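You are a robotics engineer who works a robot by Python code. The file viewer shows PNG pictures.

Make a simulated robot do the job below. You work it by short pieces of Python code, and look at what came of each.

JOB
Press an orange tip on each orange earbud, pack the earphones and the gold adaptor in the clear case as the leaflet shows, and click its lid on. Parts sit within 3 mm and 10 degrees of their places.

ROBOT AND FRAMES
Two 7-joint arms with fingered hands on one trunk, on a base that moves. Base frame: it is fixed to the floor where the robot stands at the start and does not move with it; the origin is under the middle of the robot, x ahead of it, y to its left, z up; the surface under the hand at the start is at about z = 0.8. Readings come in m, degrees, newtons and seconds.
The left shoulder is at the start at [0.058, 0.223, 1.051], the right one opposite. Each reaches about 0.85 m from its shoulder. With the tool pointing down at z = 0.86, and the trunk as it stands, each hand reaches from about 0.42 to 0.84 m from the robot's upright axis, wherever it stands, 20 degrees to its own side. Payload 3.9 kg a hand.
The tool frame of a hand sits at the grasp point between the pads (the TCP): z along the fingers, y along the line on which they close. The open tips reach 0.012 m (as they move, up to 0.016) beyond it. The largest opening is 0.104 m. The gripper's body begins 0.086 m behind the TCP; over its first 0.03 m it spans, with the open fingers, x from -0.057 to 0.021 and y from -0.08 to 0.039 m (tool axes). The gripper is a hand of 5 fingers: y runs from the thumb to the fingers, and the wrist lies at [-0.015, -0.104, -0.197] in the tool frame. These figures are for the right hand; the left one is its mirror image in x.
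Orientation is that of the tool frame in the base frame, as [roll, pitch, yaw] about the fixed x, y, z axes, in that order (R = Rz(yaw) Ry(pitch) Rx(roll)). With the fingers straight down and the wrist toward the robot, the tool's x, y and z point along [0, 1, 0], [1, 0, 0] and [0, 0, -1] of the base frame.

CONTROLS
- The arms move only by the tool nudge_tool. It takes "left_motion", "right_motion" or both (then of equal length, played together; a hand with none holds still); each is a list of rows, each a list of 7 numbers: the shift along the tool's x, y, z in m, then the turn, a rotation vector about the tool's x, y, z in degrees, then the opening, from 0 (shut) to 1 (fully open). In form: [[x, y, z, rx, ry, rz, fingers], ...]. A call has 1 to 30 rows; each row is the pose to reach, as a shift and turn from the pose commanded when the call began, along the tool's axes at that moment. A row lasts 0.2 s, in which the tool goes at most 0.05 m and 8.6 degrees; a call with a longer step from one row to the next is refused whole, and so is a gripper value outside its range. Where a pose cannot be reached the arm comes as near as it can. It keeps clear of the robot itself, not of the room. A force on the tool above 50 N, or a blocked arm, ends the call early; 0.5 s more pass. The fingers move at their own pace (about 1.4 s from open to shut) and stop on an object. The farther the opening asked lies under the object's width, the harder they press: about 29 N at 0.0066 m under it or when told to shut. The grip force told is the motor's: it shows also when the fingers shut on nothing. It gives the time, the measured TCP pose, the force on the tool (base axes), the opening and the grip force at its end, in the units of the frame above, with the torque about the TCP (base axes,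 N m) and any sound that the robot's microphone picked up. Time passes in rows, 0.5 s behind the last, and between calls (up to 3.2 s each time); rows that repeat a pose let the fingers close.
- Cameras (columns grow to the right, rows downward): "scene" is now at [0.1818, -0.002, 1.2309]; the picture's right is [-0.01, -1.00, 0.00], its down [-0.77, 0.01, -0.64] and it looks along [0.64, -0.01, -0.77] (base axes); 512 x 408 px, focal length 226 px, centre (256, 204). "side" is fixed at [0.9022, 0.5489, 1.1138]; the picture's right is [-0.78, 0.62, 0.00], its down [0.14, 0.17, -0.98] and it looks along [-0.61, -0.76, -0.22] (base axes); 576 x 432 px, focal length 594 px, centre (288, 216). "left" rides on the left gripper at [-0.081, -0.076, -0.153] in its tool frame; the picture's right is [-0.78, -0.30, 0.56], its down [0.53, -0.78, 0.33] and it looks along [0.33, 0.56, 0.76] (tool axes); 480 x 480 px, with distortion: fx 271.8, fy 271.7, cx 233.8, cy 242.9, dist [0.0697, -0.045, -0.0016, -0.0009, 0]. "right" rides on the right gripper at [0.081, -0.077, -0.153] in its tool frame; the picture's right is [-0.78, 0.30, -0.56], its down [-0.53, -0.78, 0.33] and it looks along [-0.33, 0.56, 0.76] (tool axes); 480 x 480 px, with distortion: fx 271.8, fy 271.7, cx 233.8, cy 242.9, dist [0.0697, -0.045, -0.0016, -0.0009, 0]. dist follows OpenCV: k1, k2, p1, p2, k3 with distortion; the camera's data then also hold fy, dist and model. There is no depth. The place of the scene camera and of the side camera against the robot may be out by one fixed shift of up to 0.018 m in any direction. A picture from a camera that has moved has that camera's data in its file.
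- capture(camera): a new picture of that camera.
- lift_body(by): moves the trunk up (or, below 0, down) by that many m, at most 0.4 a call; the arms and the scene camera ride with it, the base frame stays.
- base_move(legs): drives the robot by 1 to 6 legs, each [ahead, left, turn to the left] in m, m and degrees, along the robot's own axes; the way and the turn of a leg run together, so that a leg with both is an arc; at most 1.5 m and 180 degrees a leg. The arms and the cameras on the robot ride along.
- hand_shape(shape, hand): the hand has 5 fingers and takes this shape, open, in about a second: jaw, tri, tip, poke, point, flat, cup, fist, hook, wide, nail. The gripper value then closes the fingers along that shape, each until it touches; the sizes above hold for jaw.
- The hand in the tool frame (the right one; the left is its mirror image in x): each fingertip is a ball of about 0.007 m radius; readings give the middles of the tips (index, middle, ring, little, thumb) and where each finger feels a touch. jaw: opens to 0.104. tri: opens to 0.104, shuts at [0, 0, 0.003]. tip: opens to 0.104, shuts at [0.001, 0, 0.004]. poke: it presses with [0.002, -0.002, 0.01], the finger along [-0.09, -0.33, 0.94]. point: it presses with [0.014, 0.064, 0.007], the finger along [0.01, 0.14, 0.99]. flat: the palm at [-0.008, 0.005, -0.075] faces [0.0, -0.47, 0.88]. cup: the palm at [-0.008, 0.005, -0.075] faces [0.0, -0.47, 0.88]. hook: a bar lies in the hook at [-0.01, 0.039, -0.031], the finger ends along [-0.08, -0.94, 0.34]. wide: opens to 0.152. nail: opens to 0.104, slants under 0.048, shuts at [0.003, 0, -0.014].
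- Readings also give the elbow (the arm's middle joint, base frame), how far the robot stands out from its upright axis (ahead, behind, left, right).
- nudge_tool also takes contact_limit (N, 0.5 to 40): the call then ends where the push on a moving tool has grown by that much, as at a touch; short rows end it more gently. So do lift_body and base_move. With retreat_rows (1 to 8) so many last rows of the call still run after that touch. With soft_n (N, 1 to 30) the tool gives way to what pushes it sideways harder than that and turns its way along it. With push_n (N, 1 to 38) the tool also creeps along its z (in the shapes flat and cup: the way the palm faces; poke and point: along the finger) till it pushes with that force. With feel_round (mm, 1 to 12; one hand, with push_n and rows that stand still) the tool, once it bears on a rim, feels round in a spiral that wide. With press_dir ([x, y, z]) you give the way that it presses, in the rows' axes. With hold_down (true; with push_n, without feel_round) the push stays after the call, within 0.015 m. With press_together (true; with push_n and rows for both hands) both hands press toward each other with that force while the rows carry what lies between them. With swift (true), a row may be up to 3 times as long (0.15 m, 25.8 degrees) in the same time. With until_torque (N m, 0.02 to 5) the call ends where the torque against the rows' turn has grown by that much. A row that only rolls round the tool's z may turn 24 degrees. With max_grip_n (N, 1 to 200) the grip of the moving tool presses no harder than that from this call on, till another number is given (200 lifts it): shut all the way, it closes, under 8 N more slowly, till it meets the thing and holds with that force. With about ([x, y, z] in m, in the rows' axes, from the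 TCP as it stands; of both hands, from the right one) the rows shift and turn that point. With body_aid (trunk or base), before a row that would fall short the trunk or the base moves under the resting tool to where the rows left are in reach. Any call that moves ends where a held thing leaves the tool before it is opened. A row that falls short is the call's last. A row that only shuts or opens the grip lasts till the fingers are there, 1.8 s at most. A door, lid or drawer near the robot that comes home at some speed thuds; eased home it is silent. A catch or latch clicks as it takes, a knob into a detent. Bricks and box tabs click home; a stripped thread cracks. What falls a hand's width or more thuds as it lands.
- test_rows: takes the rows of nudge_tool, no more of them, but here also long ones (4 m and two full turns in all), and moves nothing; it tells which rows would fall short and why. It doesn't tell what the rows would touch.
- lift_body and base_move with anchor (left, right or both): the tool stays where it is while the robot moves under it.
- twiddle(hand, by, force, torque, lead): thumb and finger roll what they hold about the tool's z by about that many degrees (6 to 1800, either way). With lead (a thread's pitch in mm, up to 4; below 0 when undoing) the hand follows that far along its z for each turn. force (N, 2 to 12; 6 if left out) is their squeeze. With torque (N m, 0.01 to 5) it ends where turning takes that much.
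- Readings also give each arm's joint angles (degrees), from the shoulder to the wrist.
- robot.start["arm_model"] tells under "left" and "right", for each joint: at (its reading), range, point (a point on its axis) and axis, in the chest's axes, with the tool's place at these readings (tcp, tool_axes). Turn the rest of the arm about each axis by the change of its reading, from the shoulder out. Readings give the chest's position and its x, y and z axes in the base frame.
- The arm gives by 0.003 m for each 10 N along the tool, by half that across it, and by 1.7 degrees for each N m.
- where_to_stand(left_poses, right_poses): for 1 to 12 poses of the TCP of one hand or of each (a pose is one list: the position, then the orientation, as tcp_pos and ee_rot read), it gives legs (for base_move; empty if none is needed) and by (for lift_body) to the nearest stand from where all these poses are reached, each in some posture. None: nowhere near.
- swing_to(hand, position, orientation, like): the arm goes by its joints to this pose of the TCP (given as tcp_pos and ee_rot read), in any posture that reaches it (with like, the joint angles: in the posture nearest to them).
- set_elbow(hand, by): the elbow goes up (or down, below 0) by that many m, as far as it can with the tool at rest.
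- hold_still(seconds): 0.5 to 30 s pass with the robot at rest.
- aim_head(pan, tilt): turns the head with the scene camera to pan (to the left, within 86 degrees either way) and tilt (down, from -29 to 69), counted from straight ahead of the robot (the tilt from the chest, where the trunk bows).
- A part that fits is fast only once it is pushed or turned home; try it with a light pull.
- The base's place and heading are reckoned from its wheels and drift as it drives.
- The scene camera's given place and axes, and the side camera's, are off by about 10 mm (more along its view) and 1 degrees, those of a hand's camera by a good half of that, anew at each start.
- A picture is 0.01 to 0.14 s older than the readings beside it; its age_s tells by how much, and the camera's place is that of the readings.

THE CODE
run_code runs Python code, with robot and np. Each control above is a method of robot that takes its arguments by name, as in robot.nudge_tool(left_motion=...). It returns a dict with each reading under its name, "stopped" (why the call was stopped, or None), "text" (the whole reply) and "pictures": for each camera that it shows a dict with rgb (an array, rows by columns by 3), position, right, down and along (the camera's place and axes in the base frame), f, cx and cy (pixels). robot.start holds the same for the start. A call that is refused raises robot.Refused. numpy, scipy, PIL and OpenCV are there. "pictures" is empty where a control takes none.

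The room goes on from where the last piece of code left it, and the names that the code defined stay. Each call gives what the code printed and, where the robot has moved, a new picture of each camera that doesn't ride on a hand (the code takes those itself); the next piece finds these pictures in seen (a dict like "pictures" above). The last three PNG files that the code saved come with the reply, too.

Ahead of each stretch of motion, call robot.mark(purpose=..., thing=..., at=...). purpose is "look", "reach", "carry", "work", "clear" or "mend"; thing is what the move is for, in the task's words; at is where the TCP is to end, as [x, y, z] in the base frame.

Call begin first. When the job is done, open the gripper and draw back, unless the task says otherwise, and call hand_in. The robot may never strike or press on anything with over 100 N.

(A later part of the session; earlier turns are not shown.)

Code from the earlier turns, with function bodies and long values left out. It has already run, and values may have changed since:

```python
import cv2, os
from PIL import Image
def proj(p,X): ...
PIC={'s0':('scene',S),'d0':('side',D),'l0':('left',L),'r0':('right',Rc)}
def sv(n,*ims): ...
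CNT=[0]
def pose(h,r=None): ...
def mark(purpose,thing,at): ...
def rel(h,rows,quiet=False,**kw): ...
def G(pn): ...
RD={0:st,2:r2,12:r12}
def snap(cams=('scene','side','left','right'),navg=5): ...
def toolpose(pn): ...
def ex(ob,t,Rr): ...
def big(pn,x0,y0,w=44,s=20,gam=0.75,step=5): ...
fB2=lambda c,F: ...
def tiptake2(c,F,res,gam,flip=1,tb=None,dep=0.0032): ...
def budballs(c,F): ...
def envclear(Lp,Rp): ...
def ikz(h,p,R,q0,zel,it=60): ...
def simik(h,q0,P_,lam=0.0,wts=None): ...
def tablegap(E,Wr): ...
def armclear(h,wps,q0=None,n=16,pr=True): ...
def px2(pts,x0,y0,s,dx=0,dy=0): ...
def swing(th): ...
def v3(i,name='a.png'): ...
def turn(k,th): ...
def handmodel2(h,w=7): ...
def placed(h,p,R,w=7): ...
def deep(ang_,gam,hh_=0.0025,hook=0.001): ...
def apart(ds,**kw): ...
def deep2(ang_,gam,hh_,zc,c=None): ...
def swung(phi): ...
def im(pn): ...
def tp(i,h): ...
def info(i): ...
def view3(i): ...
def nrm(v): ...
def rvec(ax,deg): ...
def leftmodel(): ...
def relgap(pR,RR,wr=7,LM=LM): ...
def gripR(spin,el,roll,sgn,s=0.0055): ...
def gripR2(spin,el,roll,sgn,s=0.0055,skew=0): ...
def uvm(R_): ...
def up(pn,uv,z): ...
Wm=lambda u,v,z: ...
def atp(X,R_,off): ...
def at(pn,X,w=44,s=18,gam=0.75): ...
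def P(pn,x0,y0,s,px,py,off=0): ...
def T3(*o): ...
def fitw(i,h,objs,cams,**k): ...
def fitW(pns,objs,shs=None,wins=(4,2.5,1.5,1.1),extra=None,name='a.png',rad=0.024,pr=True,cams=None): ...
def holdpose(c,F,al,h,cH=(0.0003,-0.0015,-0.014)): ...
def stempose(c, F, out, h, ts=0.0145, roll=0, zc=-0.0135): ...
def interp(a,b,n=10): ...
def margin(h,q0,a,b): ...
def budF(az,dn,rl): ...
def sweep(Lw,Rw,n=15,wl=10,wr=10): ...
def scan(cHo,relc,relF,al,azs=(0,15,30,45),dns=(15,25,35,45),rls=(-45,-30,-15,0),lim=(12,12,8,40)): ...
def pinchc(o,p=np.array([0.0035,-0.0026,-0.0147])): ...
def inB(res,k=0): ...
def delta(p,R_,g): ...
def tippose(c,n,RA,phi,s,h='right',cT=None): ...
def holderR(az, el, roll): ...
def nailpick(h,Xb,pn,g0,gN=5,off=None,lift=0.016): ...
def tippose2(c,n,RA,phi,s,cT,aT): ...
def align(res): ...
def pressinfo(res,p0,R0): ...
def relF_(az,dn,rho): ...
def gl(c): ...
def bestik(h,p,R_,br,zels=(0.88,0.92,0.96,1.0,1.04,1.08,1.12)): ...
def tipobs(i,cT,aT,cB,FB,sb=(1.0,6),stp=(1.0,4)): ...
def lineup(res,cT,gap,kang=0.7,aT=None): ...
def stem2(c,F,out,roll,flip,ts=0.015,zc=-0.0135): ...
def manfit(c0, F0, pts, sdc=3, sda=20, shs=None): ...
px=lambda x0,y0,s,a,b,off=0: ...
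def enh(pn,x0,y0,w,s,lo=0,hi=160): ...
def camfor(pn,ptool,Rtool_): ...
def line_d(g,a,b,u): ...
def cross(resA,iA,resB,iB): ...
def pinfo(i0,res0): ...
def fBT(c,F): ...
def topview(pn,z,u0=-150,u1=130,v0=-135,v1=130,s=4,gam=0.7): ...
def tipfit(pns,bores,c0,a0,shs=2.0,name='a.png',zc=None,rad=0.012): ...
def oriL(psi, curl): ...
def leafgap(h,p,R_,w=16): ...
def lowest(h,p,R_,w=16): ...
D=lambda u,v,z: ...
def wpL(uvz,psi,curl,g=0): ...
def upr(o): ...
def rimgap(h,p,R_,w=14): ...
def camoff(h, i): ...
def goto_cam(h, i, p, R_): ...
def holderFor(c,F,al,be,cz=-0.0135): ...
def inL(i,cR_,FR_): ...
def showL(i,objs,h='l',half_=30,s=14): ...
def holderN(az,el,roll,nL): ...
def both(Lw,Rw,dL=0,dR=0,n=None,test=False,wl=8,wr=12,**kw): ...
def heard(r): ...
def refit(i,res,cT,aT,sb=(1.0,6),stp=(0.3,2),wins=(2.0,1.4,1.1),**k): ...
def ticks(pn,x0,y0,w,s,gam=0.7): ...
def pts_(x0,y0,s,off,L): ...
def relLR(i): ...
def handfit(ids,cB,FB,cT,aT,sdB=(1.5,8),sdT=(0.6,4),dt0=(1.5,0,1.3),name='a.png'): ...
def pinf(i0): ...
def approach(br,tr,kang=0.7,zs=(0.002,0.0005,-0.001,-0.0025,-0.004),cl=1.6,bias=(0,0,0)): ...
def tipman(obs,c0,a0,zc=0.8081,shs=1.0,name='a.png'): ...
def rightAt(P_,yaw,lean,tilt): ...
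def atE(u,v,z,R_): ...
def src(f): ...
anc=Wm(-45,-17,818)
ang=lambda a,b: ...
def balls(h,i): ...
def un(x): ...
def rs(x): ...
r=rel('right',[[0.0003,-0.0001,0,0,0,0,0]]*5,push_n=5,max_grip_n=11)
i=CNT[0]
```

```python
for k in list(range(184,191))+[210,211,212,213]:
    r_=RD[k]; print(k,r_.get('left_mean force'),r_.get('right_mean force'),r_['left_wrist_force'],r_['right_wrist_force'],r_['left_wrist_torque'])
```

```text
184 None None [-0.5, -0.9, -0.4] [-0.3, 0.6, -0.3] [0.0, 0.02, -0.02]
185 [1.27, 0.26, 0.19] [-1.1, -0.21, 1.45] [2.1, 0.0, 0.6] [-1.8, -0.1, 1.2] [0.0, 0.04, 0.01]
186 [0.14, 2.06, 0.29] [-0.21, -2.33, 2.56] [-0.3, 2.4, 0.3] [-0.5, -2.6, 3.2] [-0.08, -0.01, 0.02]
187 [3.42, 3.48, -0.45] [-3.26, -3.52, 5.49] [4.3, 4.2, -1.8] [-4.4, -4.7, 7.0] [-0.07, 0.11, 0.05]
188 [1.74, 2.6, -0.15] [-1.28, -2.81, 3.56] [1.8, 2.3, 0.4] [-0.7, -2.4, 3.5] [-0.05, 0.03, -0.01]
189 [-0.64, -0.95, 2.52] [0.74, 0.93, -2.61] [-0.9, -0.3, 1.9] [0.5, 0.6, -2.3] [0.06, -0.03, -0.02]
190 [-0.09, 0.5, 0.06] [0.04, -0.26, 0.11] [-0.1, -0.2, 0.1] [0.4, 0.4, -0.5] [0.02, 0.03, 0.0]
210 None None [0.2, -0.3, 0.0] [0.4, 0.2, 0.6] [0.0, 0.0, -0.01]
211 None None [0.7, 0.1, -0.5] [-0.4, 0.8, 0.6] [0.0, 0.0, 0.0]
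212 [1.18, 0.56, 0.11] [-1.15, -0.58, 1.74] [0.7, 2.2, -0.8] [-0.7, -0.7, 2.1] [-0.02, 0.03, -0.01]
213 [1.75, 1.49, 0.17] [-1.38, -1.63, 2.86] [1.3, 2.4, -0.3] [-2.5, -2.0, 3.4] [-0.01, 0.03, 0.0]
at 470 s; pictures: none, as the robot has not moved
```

```python
r=rel('right',[[0]*7]*9,push_n=12,max_grip_n=13); heard(r); print(r['left_touch'],r['right_touch'])
pinf(210); i=CNT[0]
sv('b.png',ticks('l%d'%i,216,254,50,18),ticks('r%d'%i,204,286,50,18))
```

```text
stopped: None | clock 471.9 | {'left_mean force': [3.07, 4.13, -0.34], 'left_touch': [[-0.0035, 0.0045, -0.0145], None, None, None, [-0.0029, -0.0065, -0.0159]], 'right_mean force': [-3.19, -3.94, 6.11], 'right_touch': [[0.0044, 0.0026, -0.0129], None, None, None, [0.003, -0.0069, -0.0109]], "right joints allow a turn about the tool's z of": [110.0, -10.0], 'heard': 'snap', 'stops so far': 1}
right uvz [-67.983  -7.088 860.9  ] rot [143.3, -0.5, 144.2] F [-3.7, -3.8, 6.9] T [0.01, 0.02, 0.01] w 0.0056 gf 13.5 idx [0.0052, 0.0081, -0.0147] th [0.0031, -0.0124, -0.016] q [66.0, 45.1, -66.7, 113.6, 49.8, -24.9, 19.5]
SOUND ['heard: snap']
[[-0.0035, 0.0045, -0.0145], None, None, None, [-0.0029, -0.0065, -0.0159]] [[0.0044, 0.0026, -0.0129], None, None, None, [0.003, -0.0069, -0.0109]]
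snap 214
R went [ 0.6  1.1 16.1] L went [-0.5 -0.4  4.1]
mean F on R [ 0.35 -0.38 -7.92] on L [-0.09  3.91  3.36]
last F on R [ 0.8 -0.1 -8.7] on L [-1.4  3.5  3.3] wL 0.0054 14.6 wR 0.0056 13.5
at 472 s; pictures: scene, side, b.png
```

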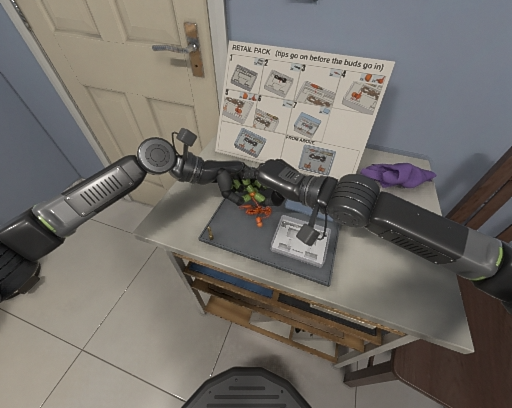

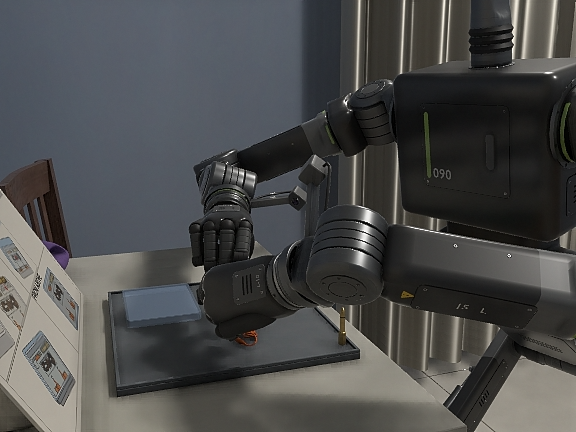

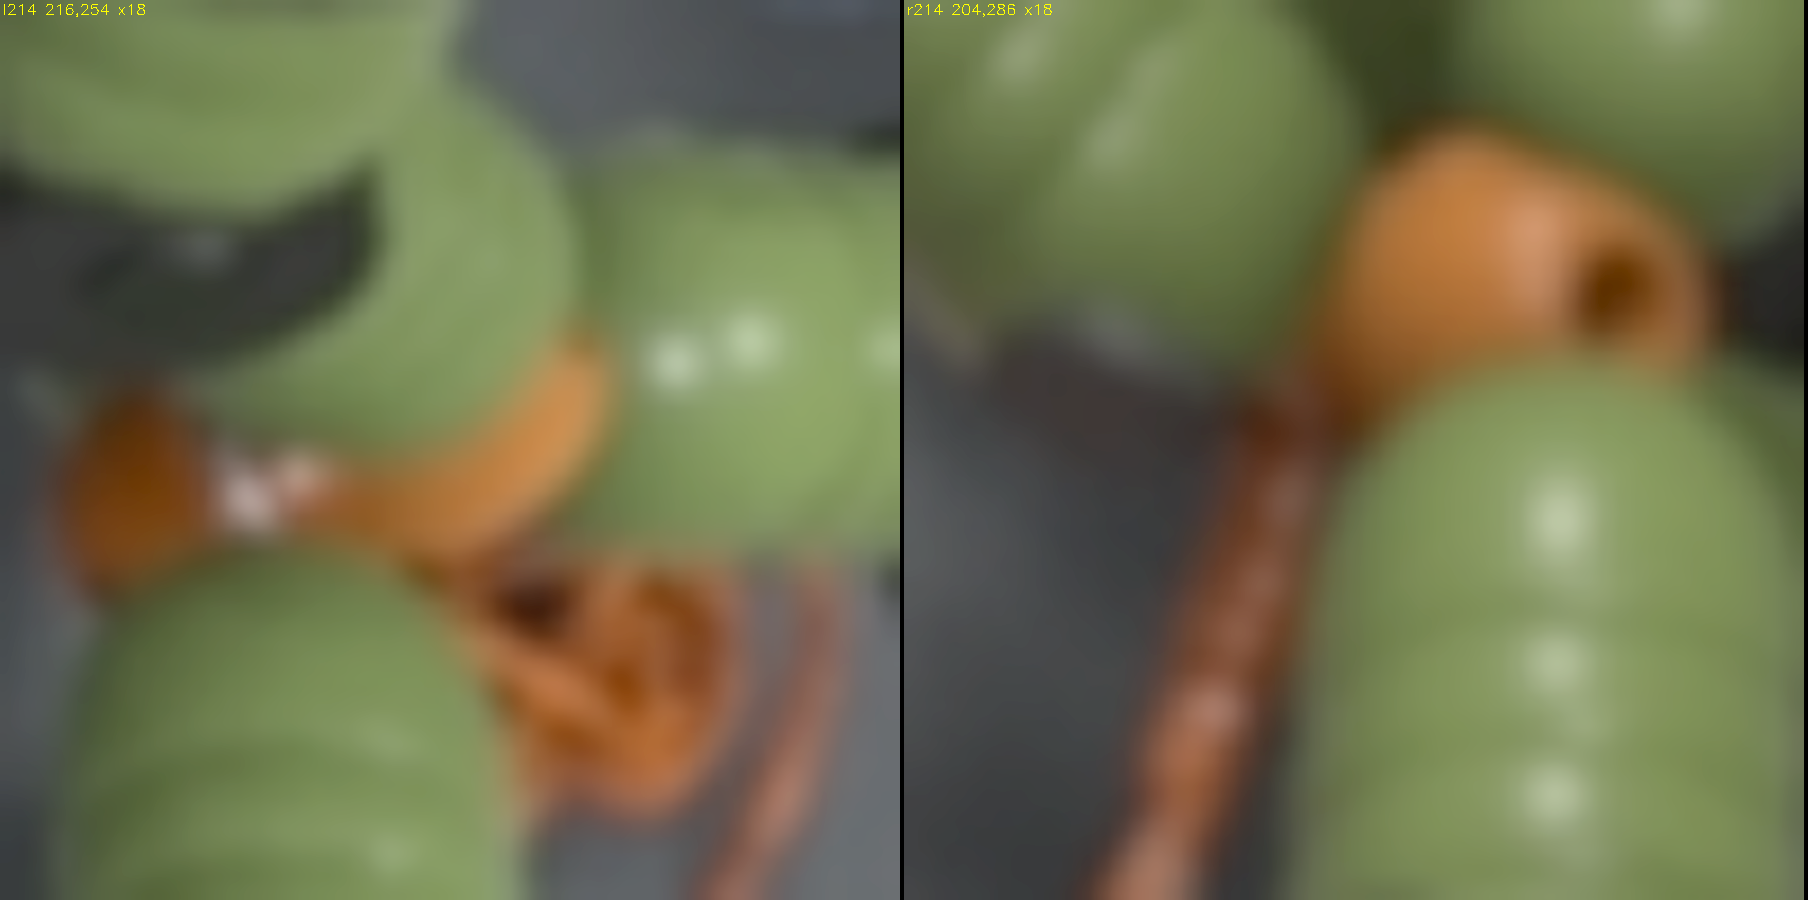

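```python
r=rel('right',[[0,0,-0.004,0,0,0,0],[0,0,-0.008,0,0,0,0],[0,0,-0.012,0,0,0,0]]+[[0,0,-0.015,0,0,0,0]]*3,max_grip_n=10); heard(r); print(r['left_touch'],r['right_touch'])
pinf(210); i=CNT[0]
sv('b.png',ticks('l%d'%i,216,254,50,18),ticks('r%d'%i,204,286,50,18))
sv('a.png',ticks('l189',216,254,50,18),ticks('r189',204,286,50,18))
```

```text
stopped: None | clock 473.2 | {'left_mean force': [-2.01, -1.52, 2.35], 'left_touch': [[-0.0034, 0.0042, -0.0134], None, None, None, [-0.0038, -0.0069, -0.0149]], 'right_mean force': [2.07, 1.88, -2.54], 'right_touch': [[0.0036, 0.0044, -0.0097], None, None, None, [0.0034, -0.0058, -0.0086]], "right joints allow a turn about the tool's z of": [110.0, -10.0], 'stops so far': 1}
right uvz [-60.466  -8.31  867.5  ] rot [143.5, -0.5, 144.2] F [3.0, 1.1, -2.1] T [-0.05, 0.0, 0.02] w 0.0038 gf 10.8 idx [0.0039, 0.0073, -0.0134] th [0.002, -0.0109, -0.0146] q [66.8, 46.6, -66.5, 115.1, 51.0, -25.6, 19.6]
[[-0.0034, 0.0042, -0.0134], None, None, None, [-0.0038, -0.0069, -0.0149]] [[0.0036, 0.0044, -0.0097], None, None, None, [0.0034, -0.0058, -0.0086]]
snap 215
R went [-2.   0.2  3.9] L went [-1.2  0.1 -1.4]
mean F on R [-0.6   0.68  3.67] on L [ 0.76 -0.54 -3.32]
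last F on R [-1.8  0.9  3.3] on L [-0.9 -1.3 -4.8] wL 0.0053 14.1 wR 0.0038 10.8
at 473 s; pictures: scene, side, b.png, a.png
```

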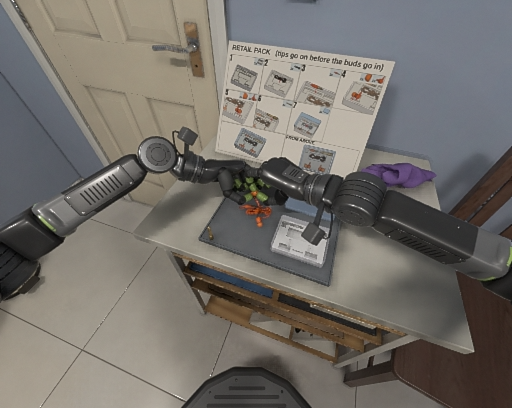

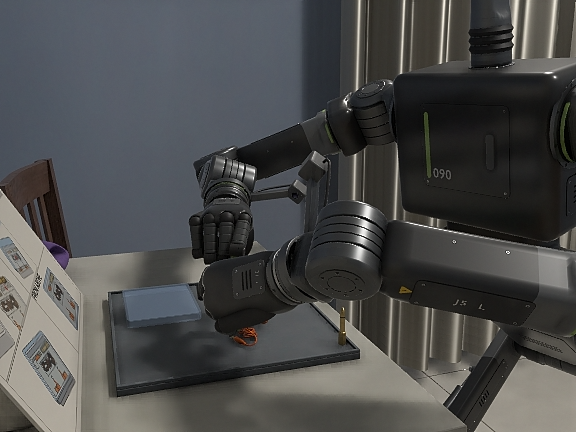

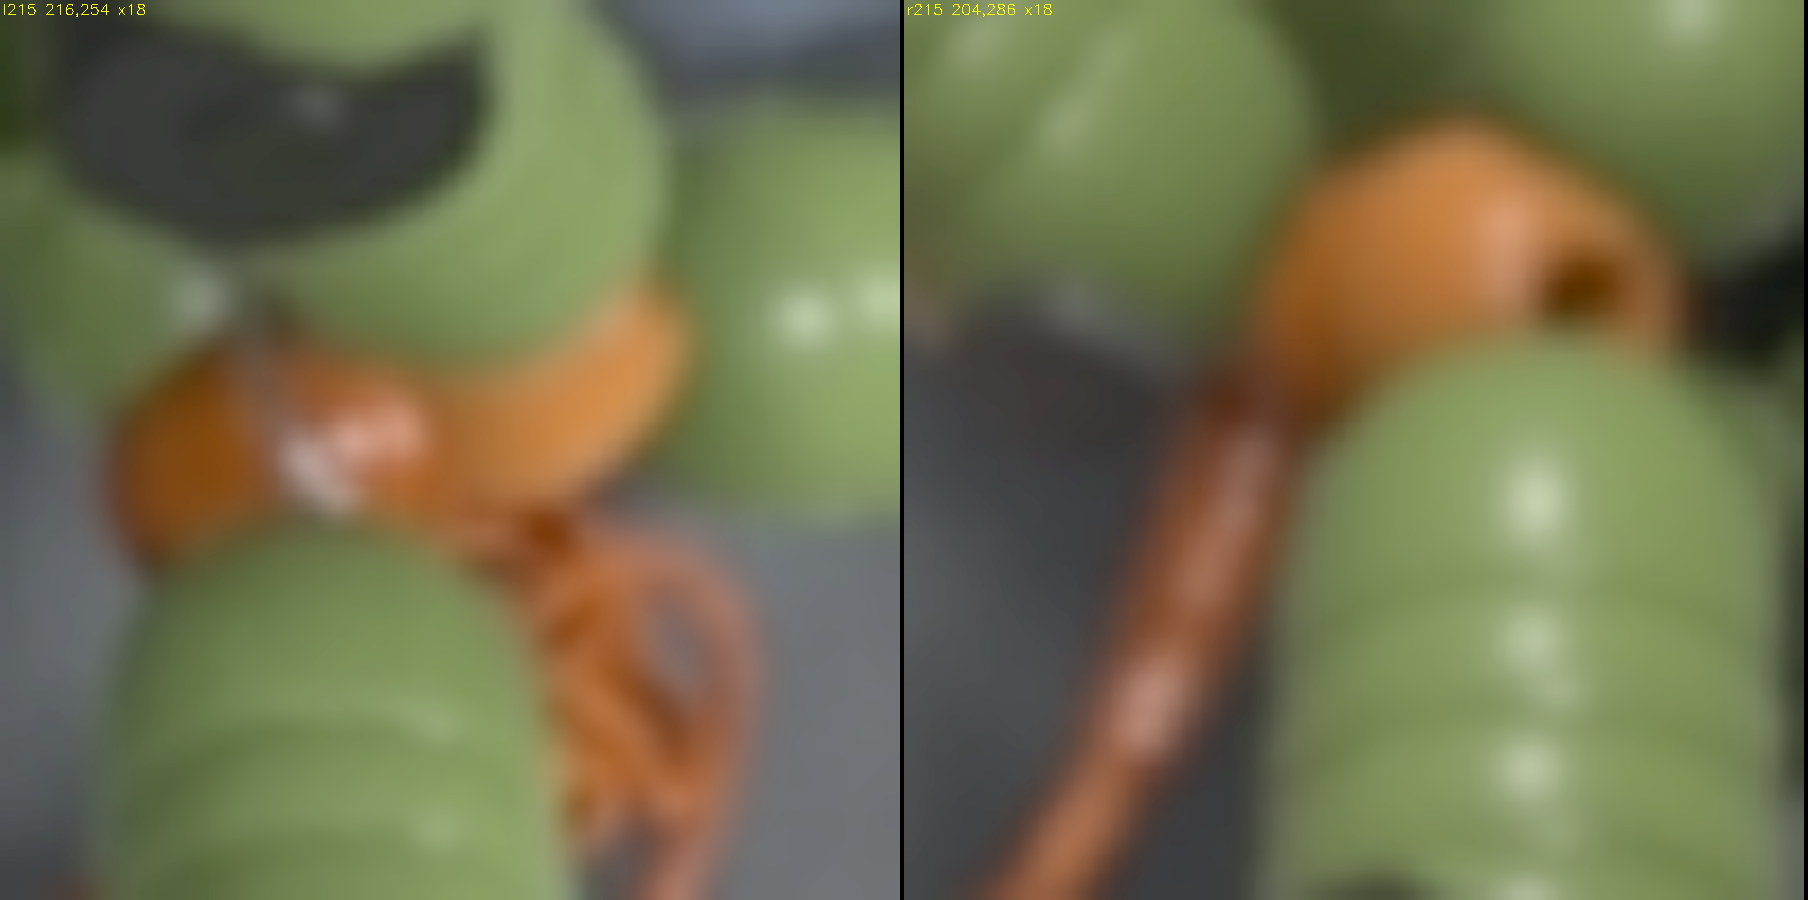

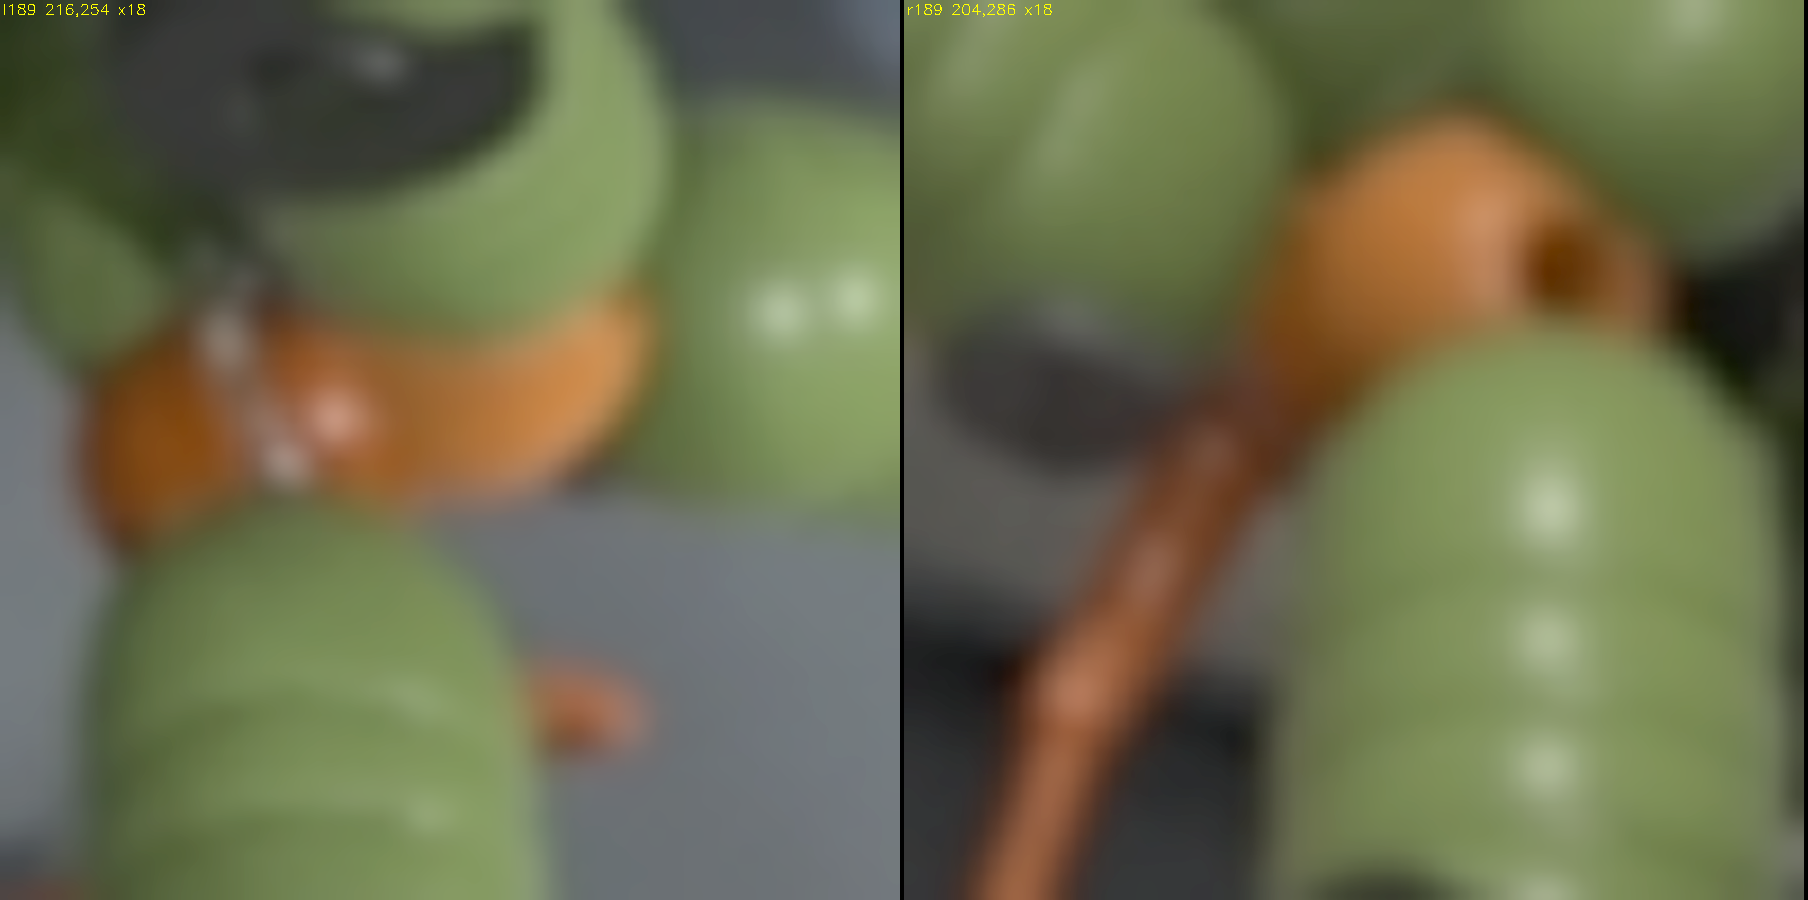

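```python
mark('clear','orange tip',pose('right')[0])
r=rel('right',[[0,0,0.004,0,0,0,0]]); heard(r)
r=rel('right',[[0]*6+[0.17]]*2); heard(r); print(r['left_touch'],r.get('right_touch'),r['left_grip_width'])
snap(navg=8); i=CNT[0]
sv('b.png',ticks('l%d'%i,212,246,60,15),ticks('r%d'%i,198,280,60,15))
sv('a.png',at('s%d'%i,anc,110,8),at('r%d'%i,anc,220,4))
```

```text
stopped: None | clock 473.8 | {'left_touch': [[-0.0034, 0.0035, -0.0142], None, None, None, [-0.0044, -0.008, -0.0146]], 'right_touch': [[0.0028, 0.0042, -0.0099], None, None, None, [0.0032, -0.0065, -0.0086]], "right joints allow a turn about the tool's z of": [110.0, -10.0], 'stops so far': 1}
right uvz [-63.848  -8.412 866.2  ] rot [143.3, -0.5, 144.3] F [-0.1, -1.3, 0.0] T [0.01, -0.01, 0.06] w 0.0042 gf 10.0 idx [0.0039, 0.0076, -0.0133] th [0.0026, -0.0121, -0.0146] q [66.6, 46.1, -66.5, 114.7, 50.7, -25.4, 19.5]
stopped: None | clock 475.5 | {'left_mean force': [0.12, 0.36, 0.12], 'left_touch': [[-0.0042, 0.0039, -0.0145], None, None, None, [-0.003, -0.0064, -0.0155]], 'right_mean force': [0.15, -0.52, 0.06], "right joints allow a turn about the tool's z of": [110.0, -10.0], 'stops so far': 1}
right uvz [-63.813  -8.505 865.8  ] rot [143.5, -0.5, 144.2] F [0.5, 0.5, -0.5] T [0.02, 0.0, 0.06] w 0.0182 gf 0.1 idx [0.0035, 0.0169, -0.013] th [0.0029, -0.0177, -0.0149] q [66.5, 46.0, -66.5, 114.7, 50.6, -25.4, 19.6]
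[[-0.0042, 0.0039, -0.0145], None, None, None, [-0.003, -0.0064, -0.0155]] None 0.005
snap 216
at 475 s; pictures: scene, side, b.png, a.png
```

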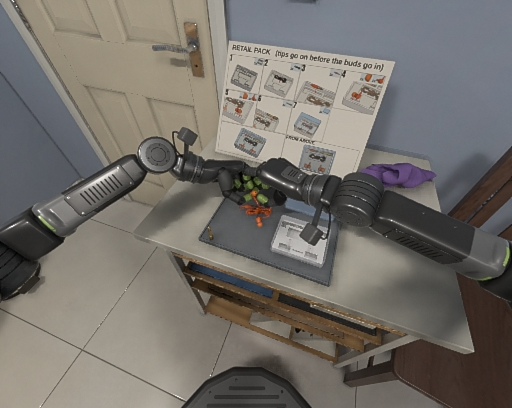

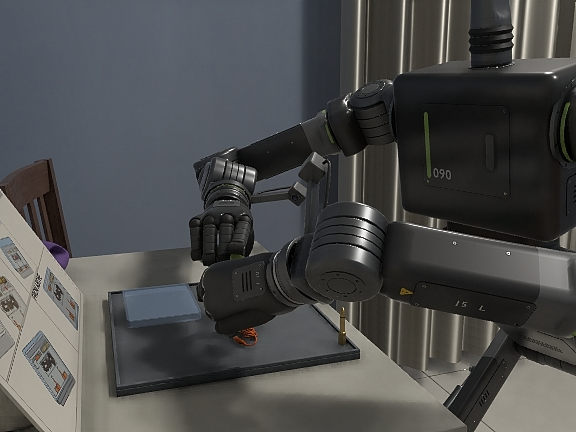

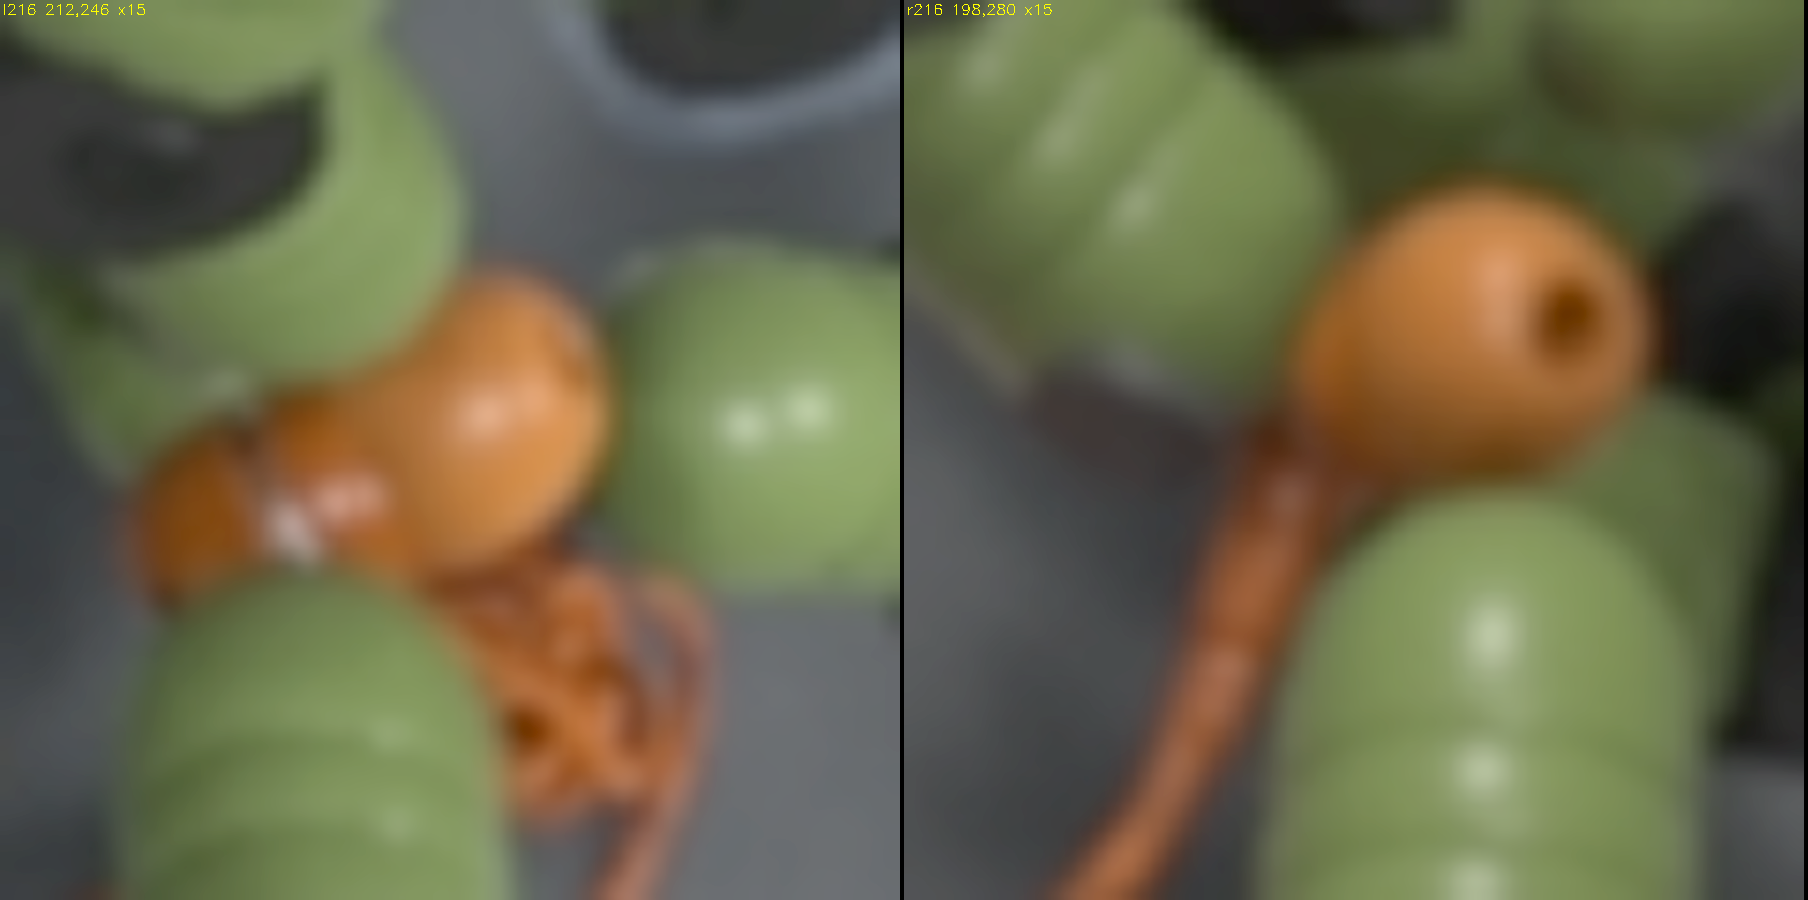

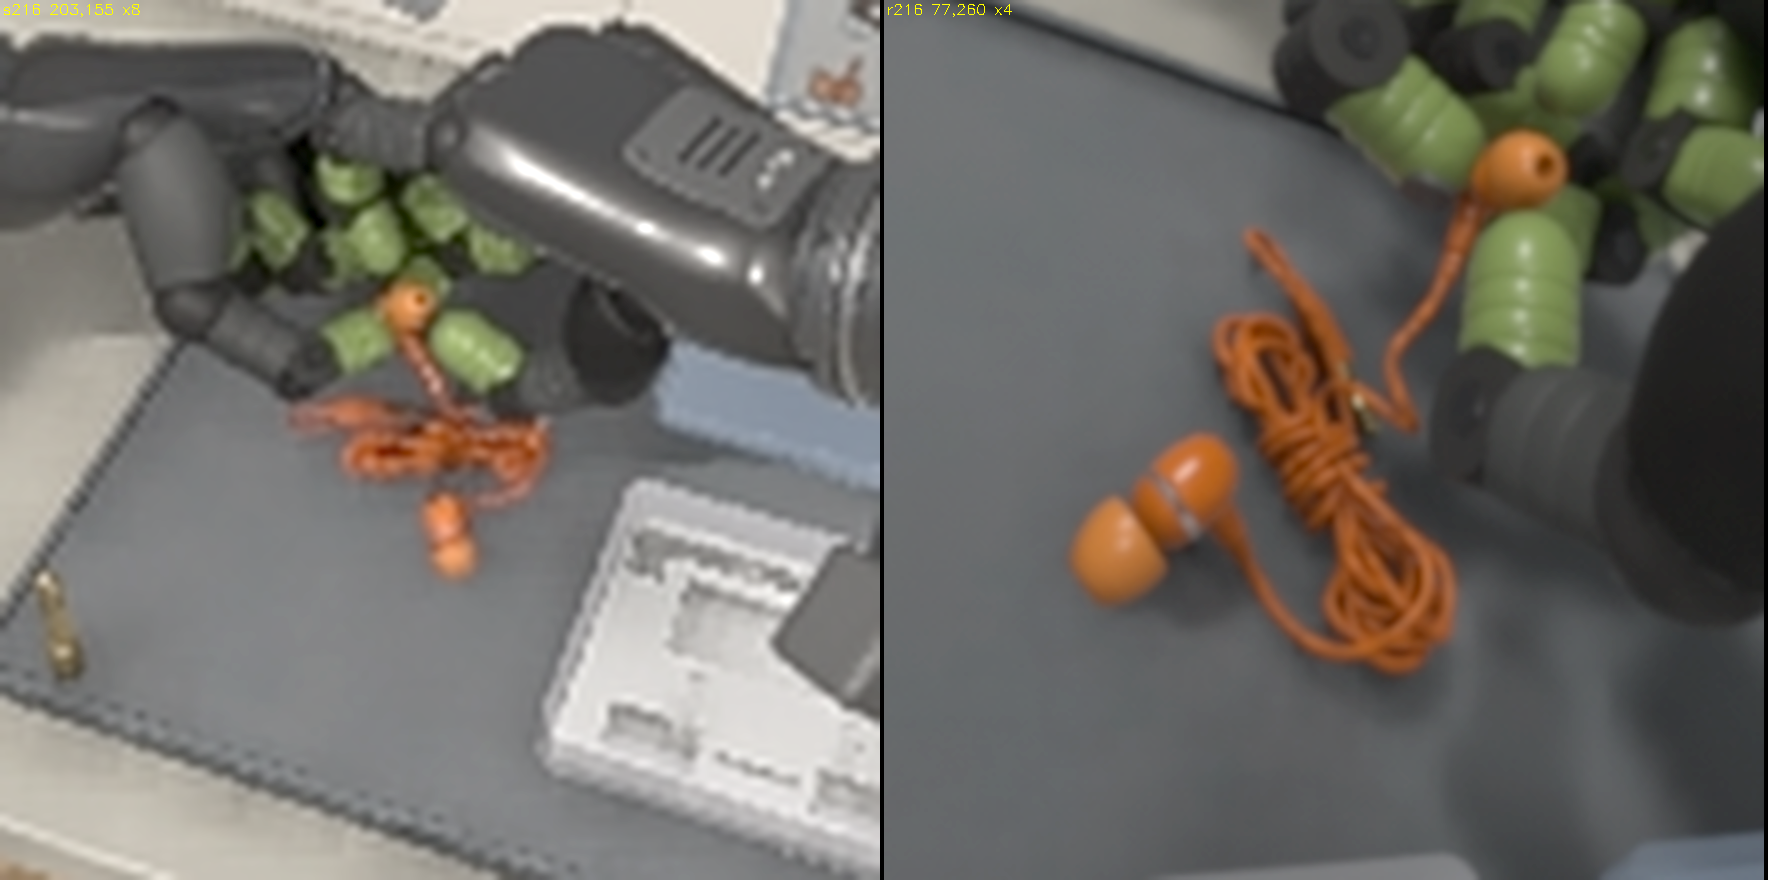

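```python
def up(pn,x0,y0,x1,y1,s,gam=0.85):
    im=cv2.resize(PIC[pn][1]['rgb'][y0:y1,x0:x1],None,fx=s,fy=s,interpolation=cv2.INTER_CUBIC).astype(float)
    im=(np.clip(im/255*1.15,0,1)**gam*255).astype(np.uint8); cv2.putText(im,'%s %d,%d x%g'%(pn,x0,y0,s),(2,14),0,0.5,(255,255,0),1); return im
sv('a.png',up('l197',20,0,380,180,5))
sv('b.png',topview('r216',812,-110,10,-70,30,9),topview('s216',812,-110,-20,-70,30,9))
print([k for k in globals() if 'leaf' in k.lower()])
import os; print(sorted(os.listdir('.')))
```

```text
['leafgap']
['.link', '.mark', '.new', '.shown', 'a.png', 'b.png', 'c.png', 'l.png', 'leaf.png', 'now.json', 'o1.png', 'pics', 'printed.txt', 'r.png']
at 475 s; pictures: a.png, b.png
```

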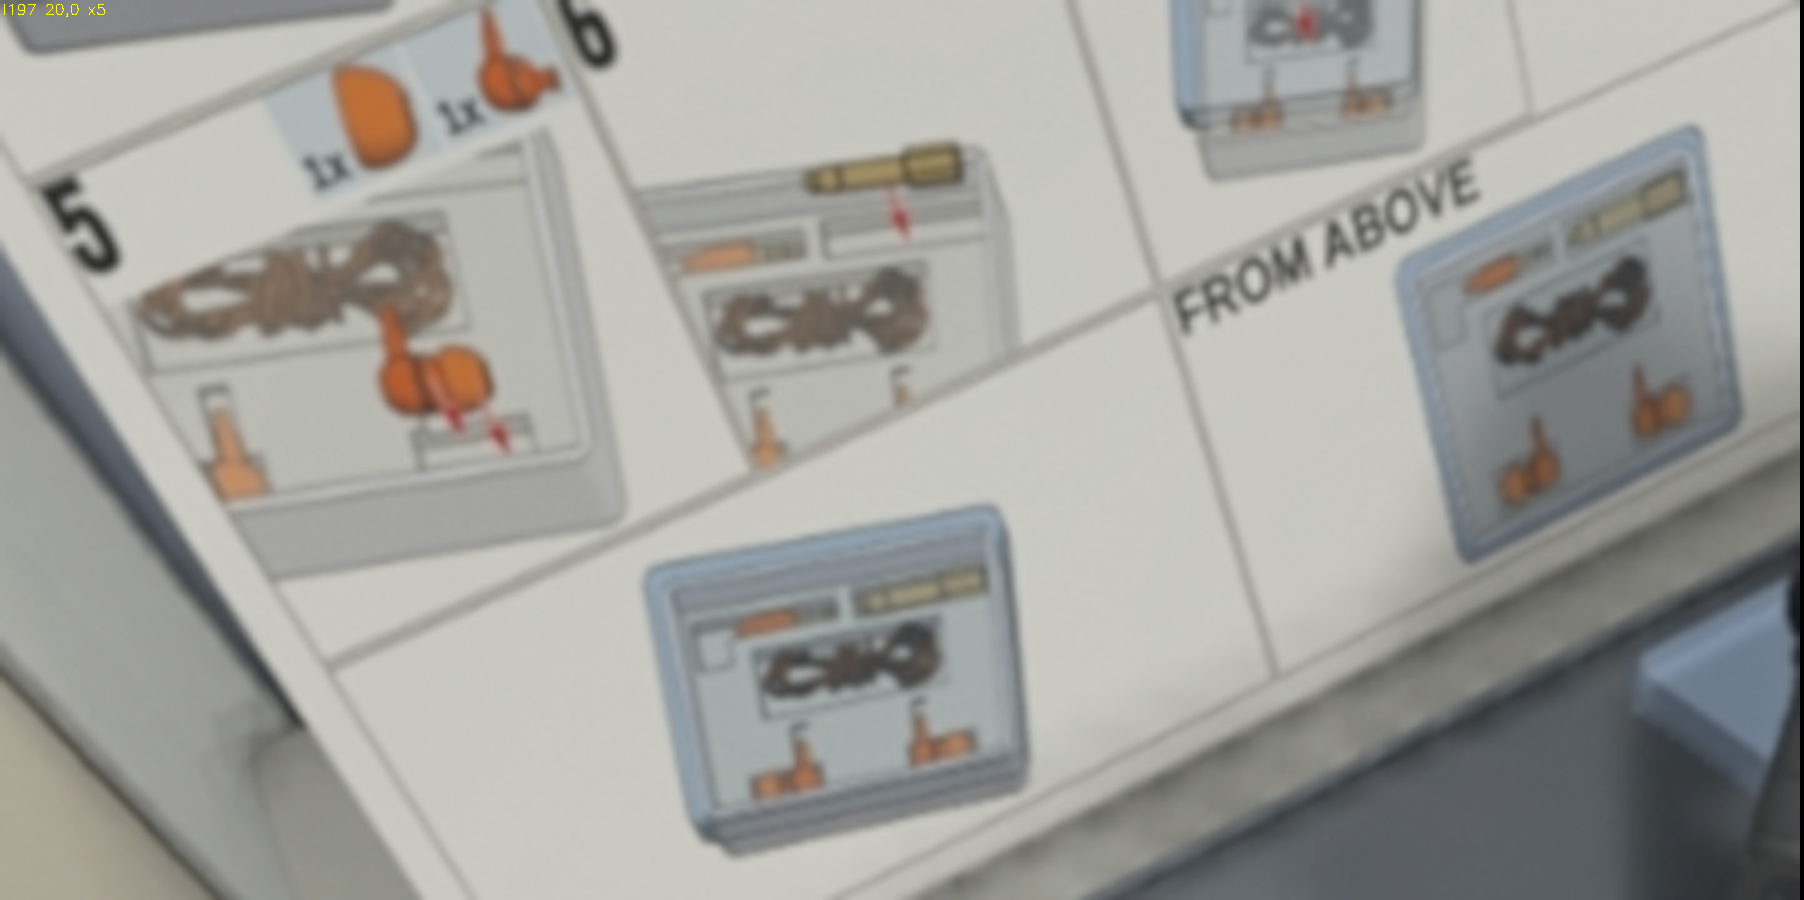

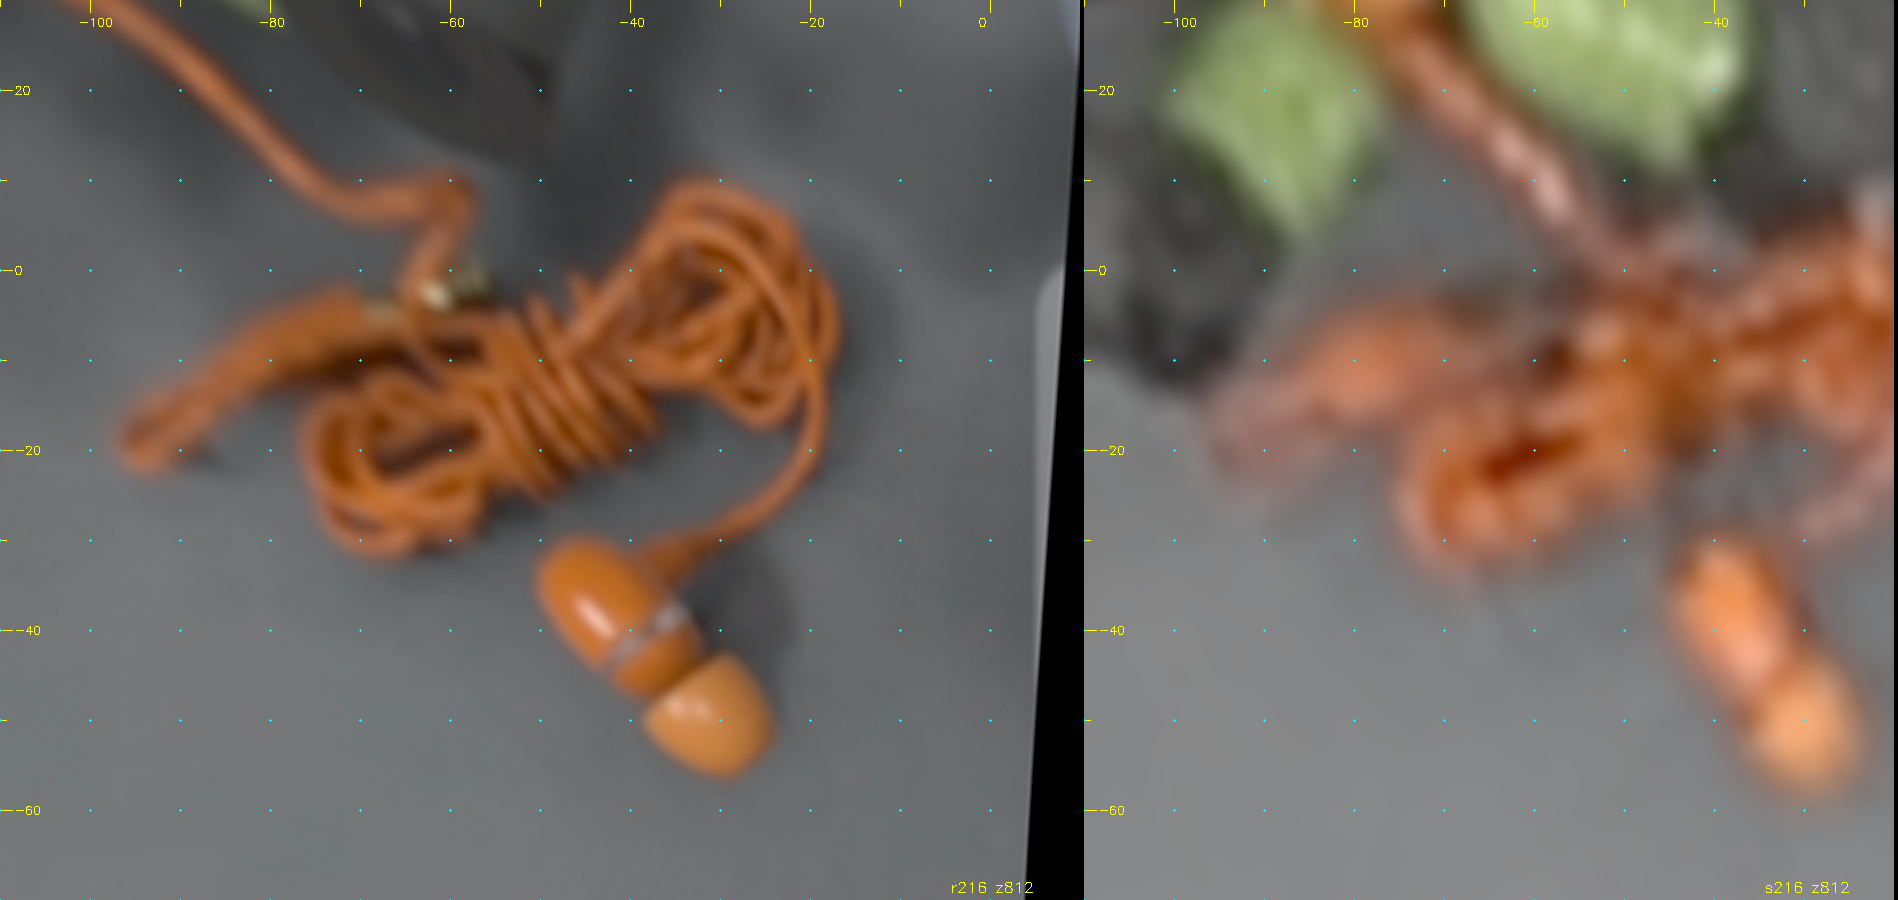

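```python
def score(pn,X):
    try: g=G(pn)
    except Exception: return 0
    d=X-g['position']; z=d@np.array(g['along']); 
    if z<0.05: return 0
    u=proj(g,X)[0]
    if not (40<u[0]<440 and 40<u[1]<440): return 0
    return -d[2]/np.linalg.norm(d)/np.linalg.norm(d)
print([(k,round(score(k,Wm(-70,-10,812)),1)) for k in PIC if k[0] in 'lr' and k[1:].isdigit() and int(k[1:])<40 and score(k,Wm(-70,-10,812))>0])
Image.open('leaf.png').size
```

```text
[('l2', np.float64(4.3)), ('l3', np.float64(5.4)), ('l4', np.float64(5.4)), ('l5', np.float64(5.4)), ('l6', np.float64(5.1)), ('l7', np.float64(5.0)), ('l8', np.float64(5.7)), ('l9', np.float64(6.0)), ('l10', np.float64(5.9)), ('l11', np.float64(5.1)), ('l12', np.float64(2.0)), ('r12', np.float64(3.0)), ('l13', np.float64(2.0)), ('r13', np.float64(3.1)), ('l14', np.float64(2.0)), ('r14', np.float64(3.2)), ('l15', np.float64(2.0)), ('r15', np.float64(3.1)), ('l16', np.float64(5.9)), ('r16', np.float64(1.5)), ('l17', np.float64(2.7)), ('r17', np.float64(1.5)), ('l18', np.float64(2.7)), ('r18', np.float64(1.5)), ('l19', np.float64(2.7)), ('r19', np.float64(1.5)), ('l20', np.float64(2.8)), ('r20', np.float64(1.5)), ('l21', np.float64(3.3)), ('r21', np.float64(2.0)), ('l22', np.float64(3.3)), ('r22', np.float64(2.0)), ('l23', np.float64(3.3)), ('r23', np.float64(2.0)), ('l24', np.float64(3.0)), ('r24', np.float64(2.0)), ('l25', np.float64(5.4)), ('r25', np.float64(3.7)), ('l26', np.float64(5.4)), ('r26', np.float64(3.7)), ('l27', np.float64(5.9)), ('r27', np.float64(3.7)), ('l28', np.float64(5.3)), ('r28', np.float64(3.7)), ('l29', np.float64(1.7)), ('r29', np.float64(3.8)), ('l30', np.float64(1.7)), ('r30', np.float64(3.8)), ('l31', np.float64(1.7)), ('r31', np.float64(3.8)), ('l32', np.float64(1.7)), ('r32', np.float64(3.8)),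 ('l33', np.float64(1.7)), ('r33', np.float64(3.8)), ('l34', np.float64(1.7)), ('r34', np.float64(3.8)), ('l35', np.float64(1.7)), ('r35', np.float64(3.8)), ('l36', np.float64(1.7)), ('r36', np.float64(3.8)), ('l37', np.float64(1.7)), ('r37', np.float64(3.8)), ('l38', np.float64(1.7)), ('r38', np.float64(3.8)), ('l39', np.float64(3.3)), ('r39', np.float64(2.5))]
at 475 s; pictures: none, as the robot has not moved
```

View leaf.png

```text
The path leaf.png is not an absolute path, it should start with `/`. Maybe you meant /leaf.png?
```

```python
sv('a.png',topview('l2',812,-140,-10,-70,60,7),topview('l3',812,-140,-10,-70,60,7))
im=Image.open('leaf.png'); print(im.size); im.resize((min(1900,im.size[0]),int(im.size[1]*min(1900,im.size[0])/im.size[0]))).save('b.png')
```

```text
(1050, 850)
at 475 s; pictures: a.png, b.png
```

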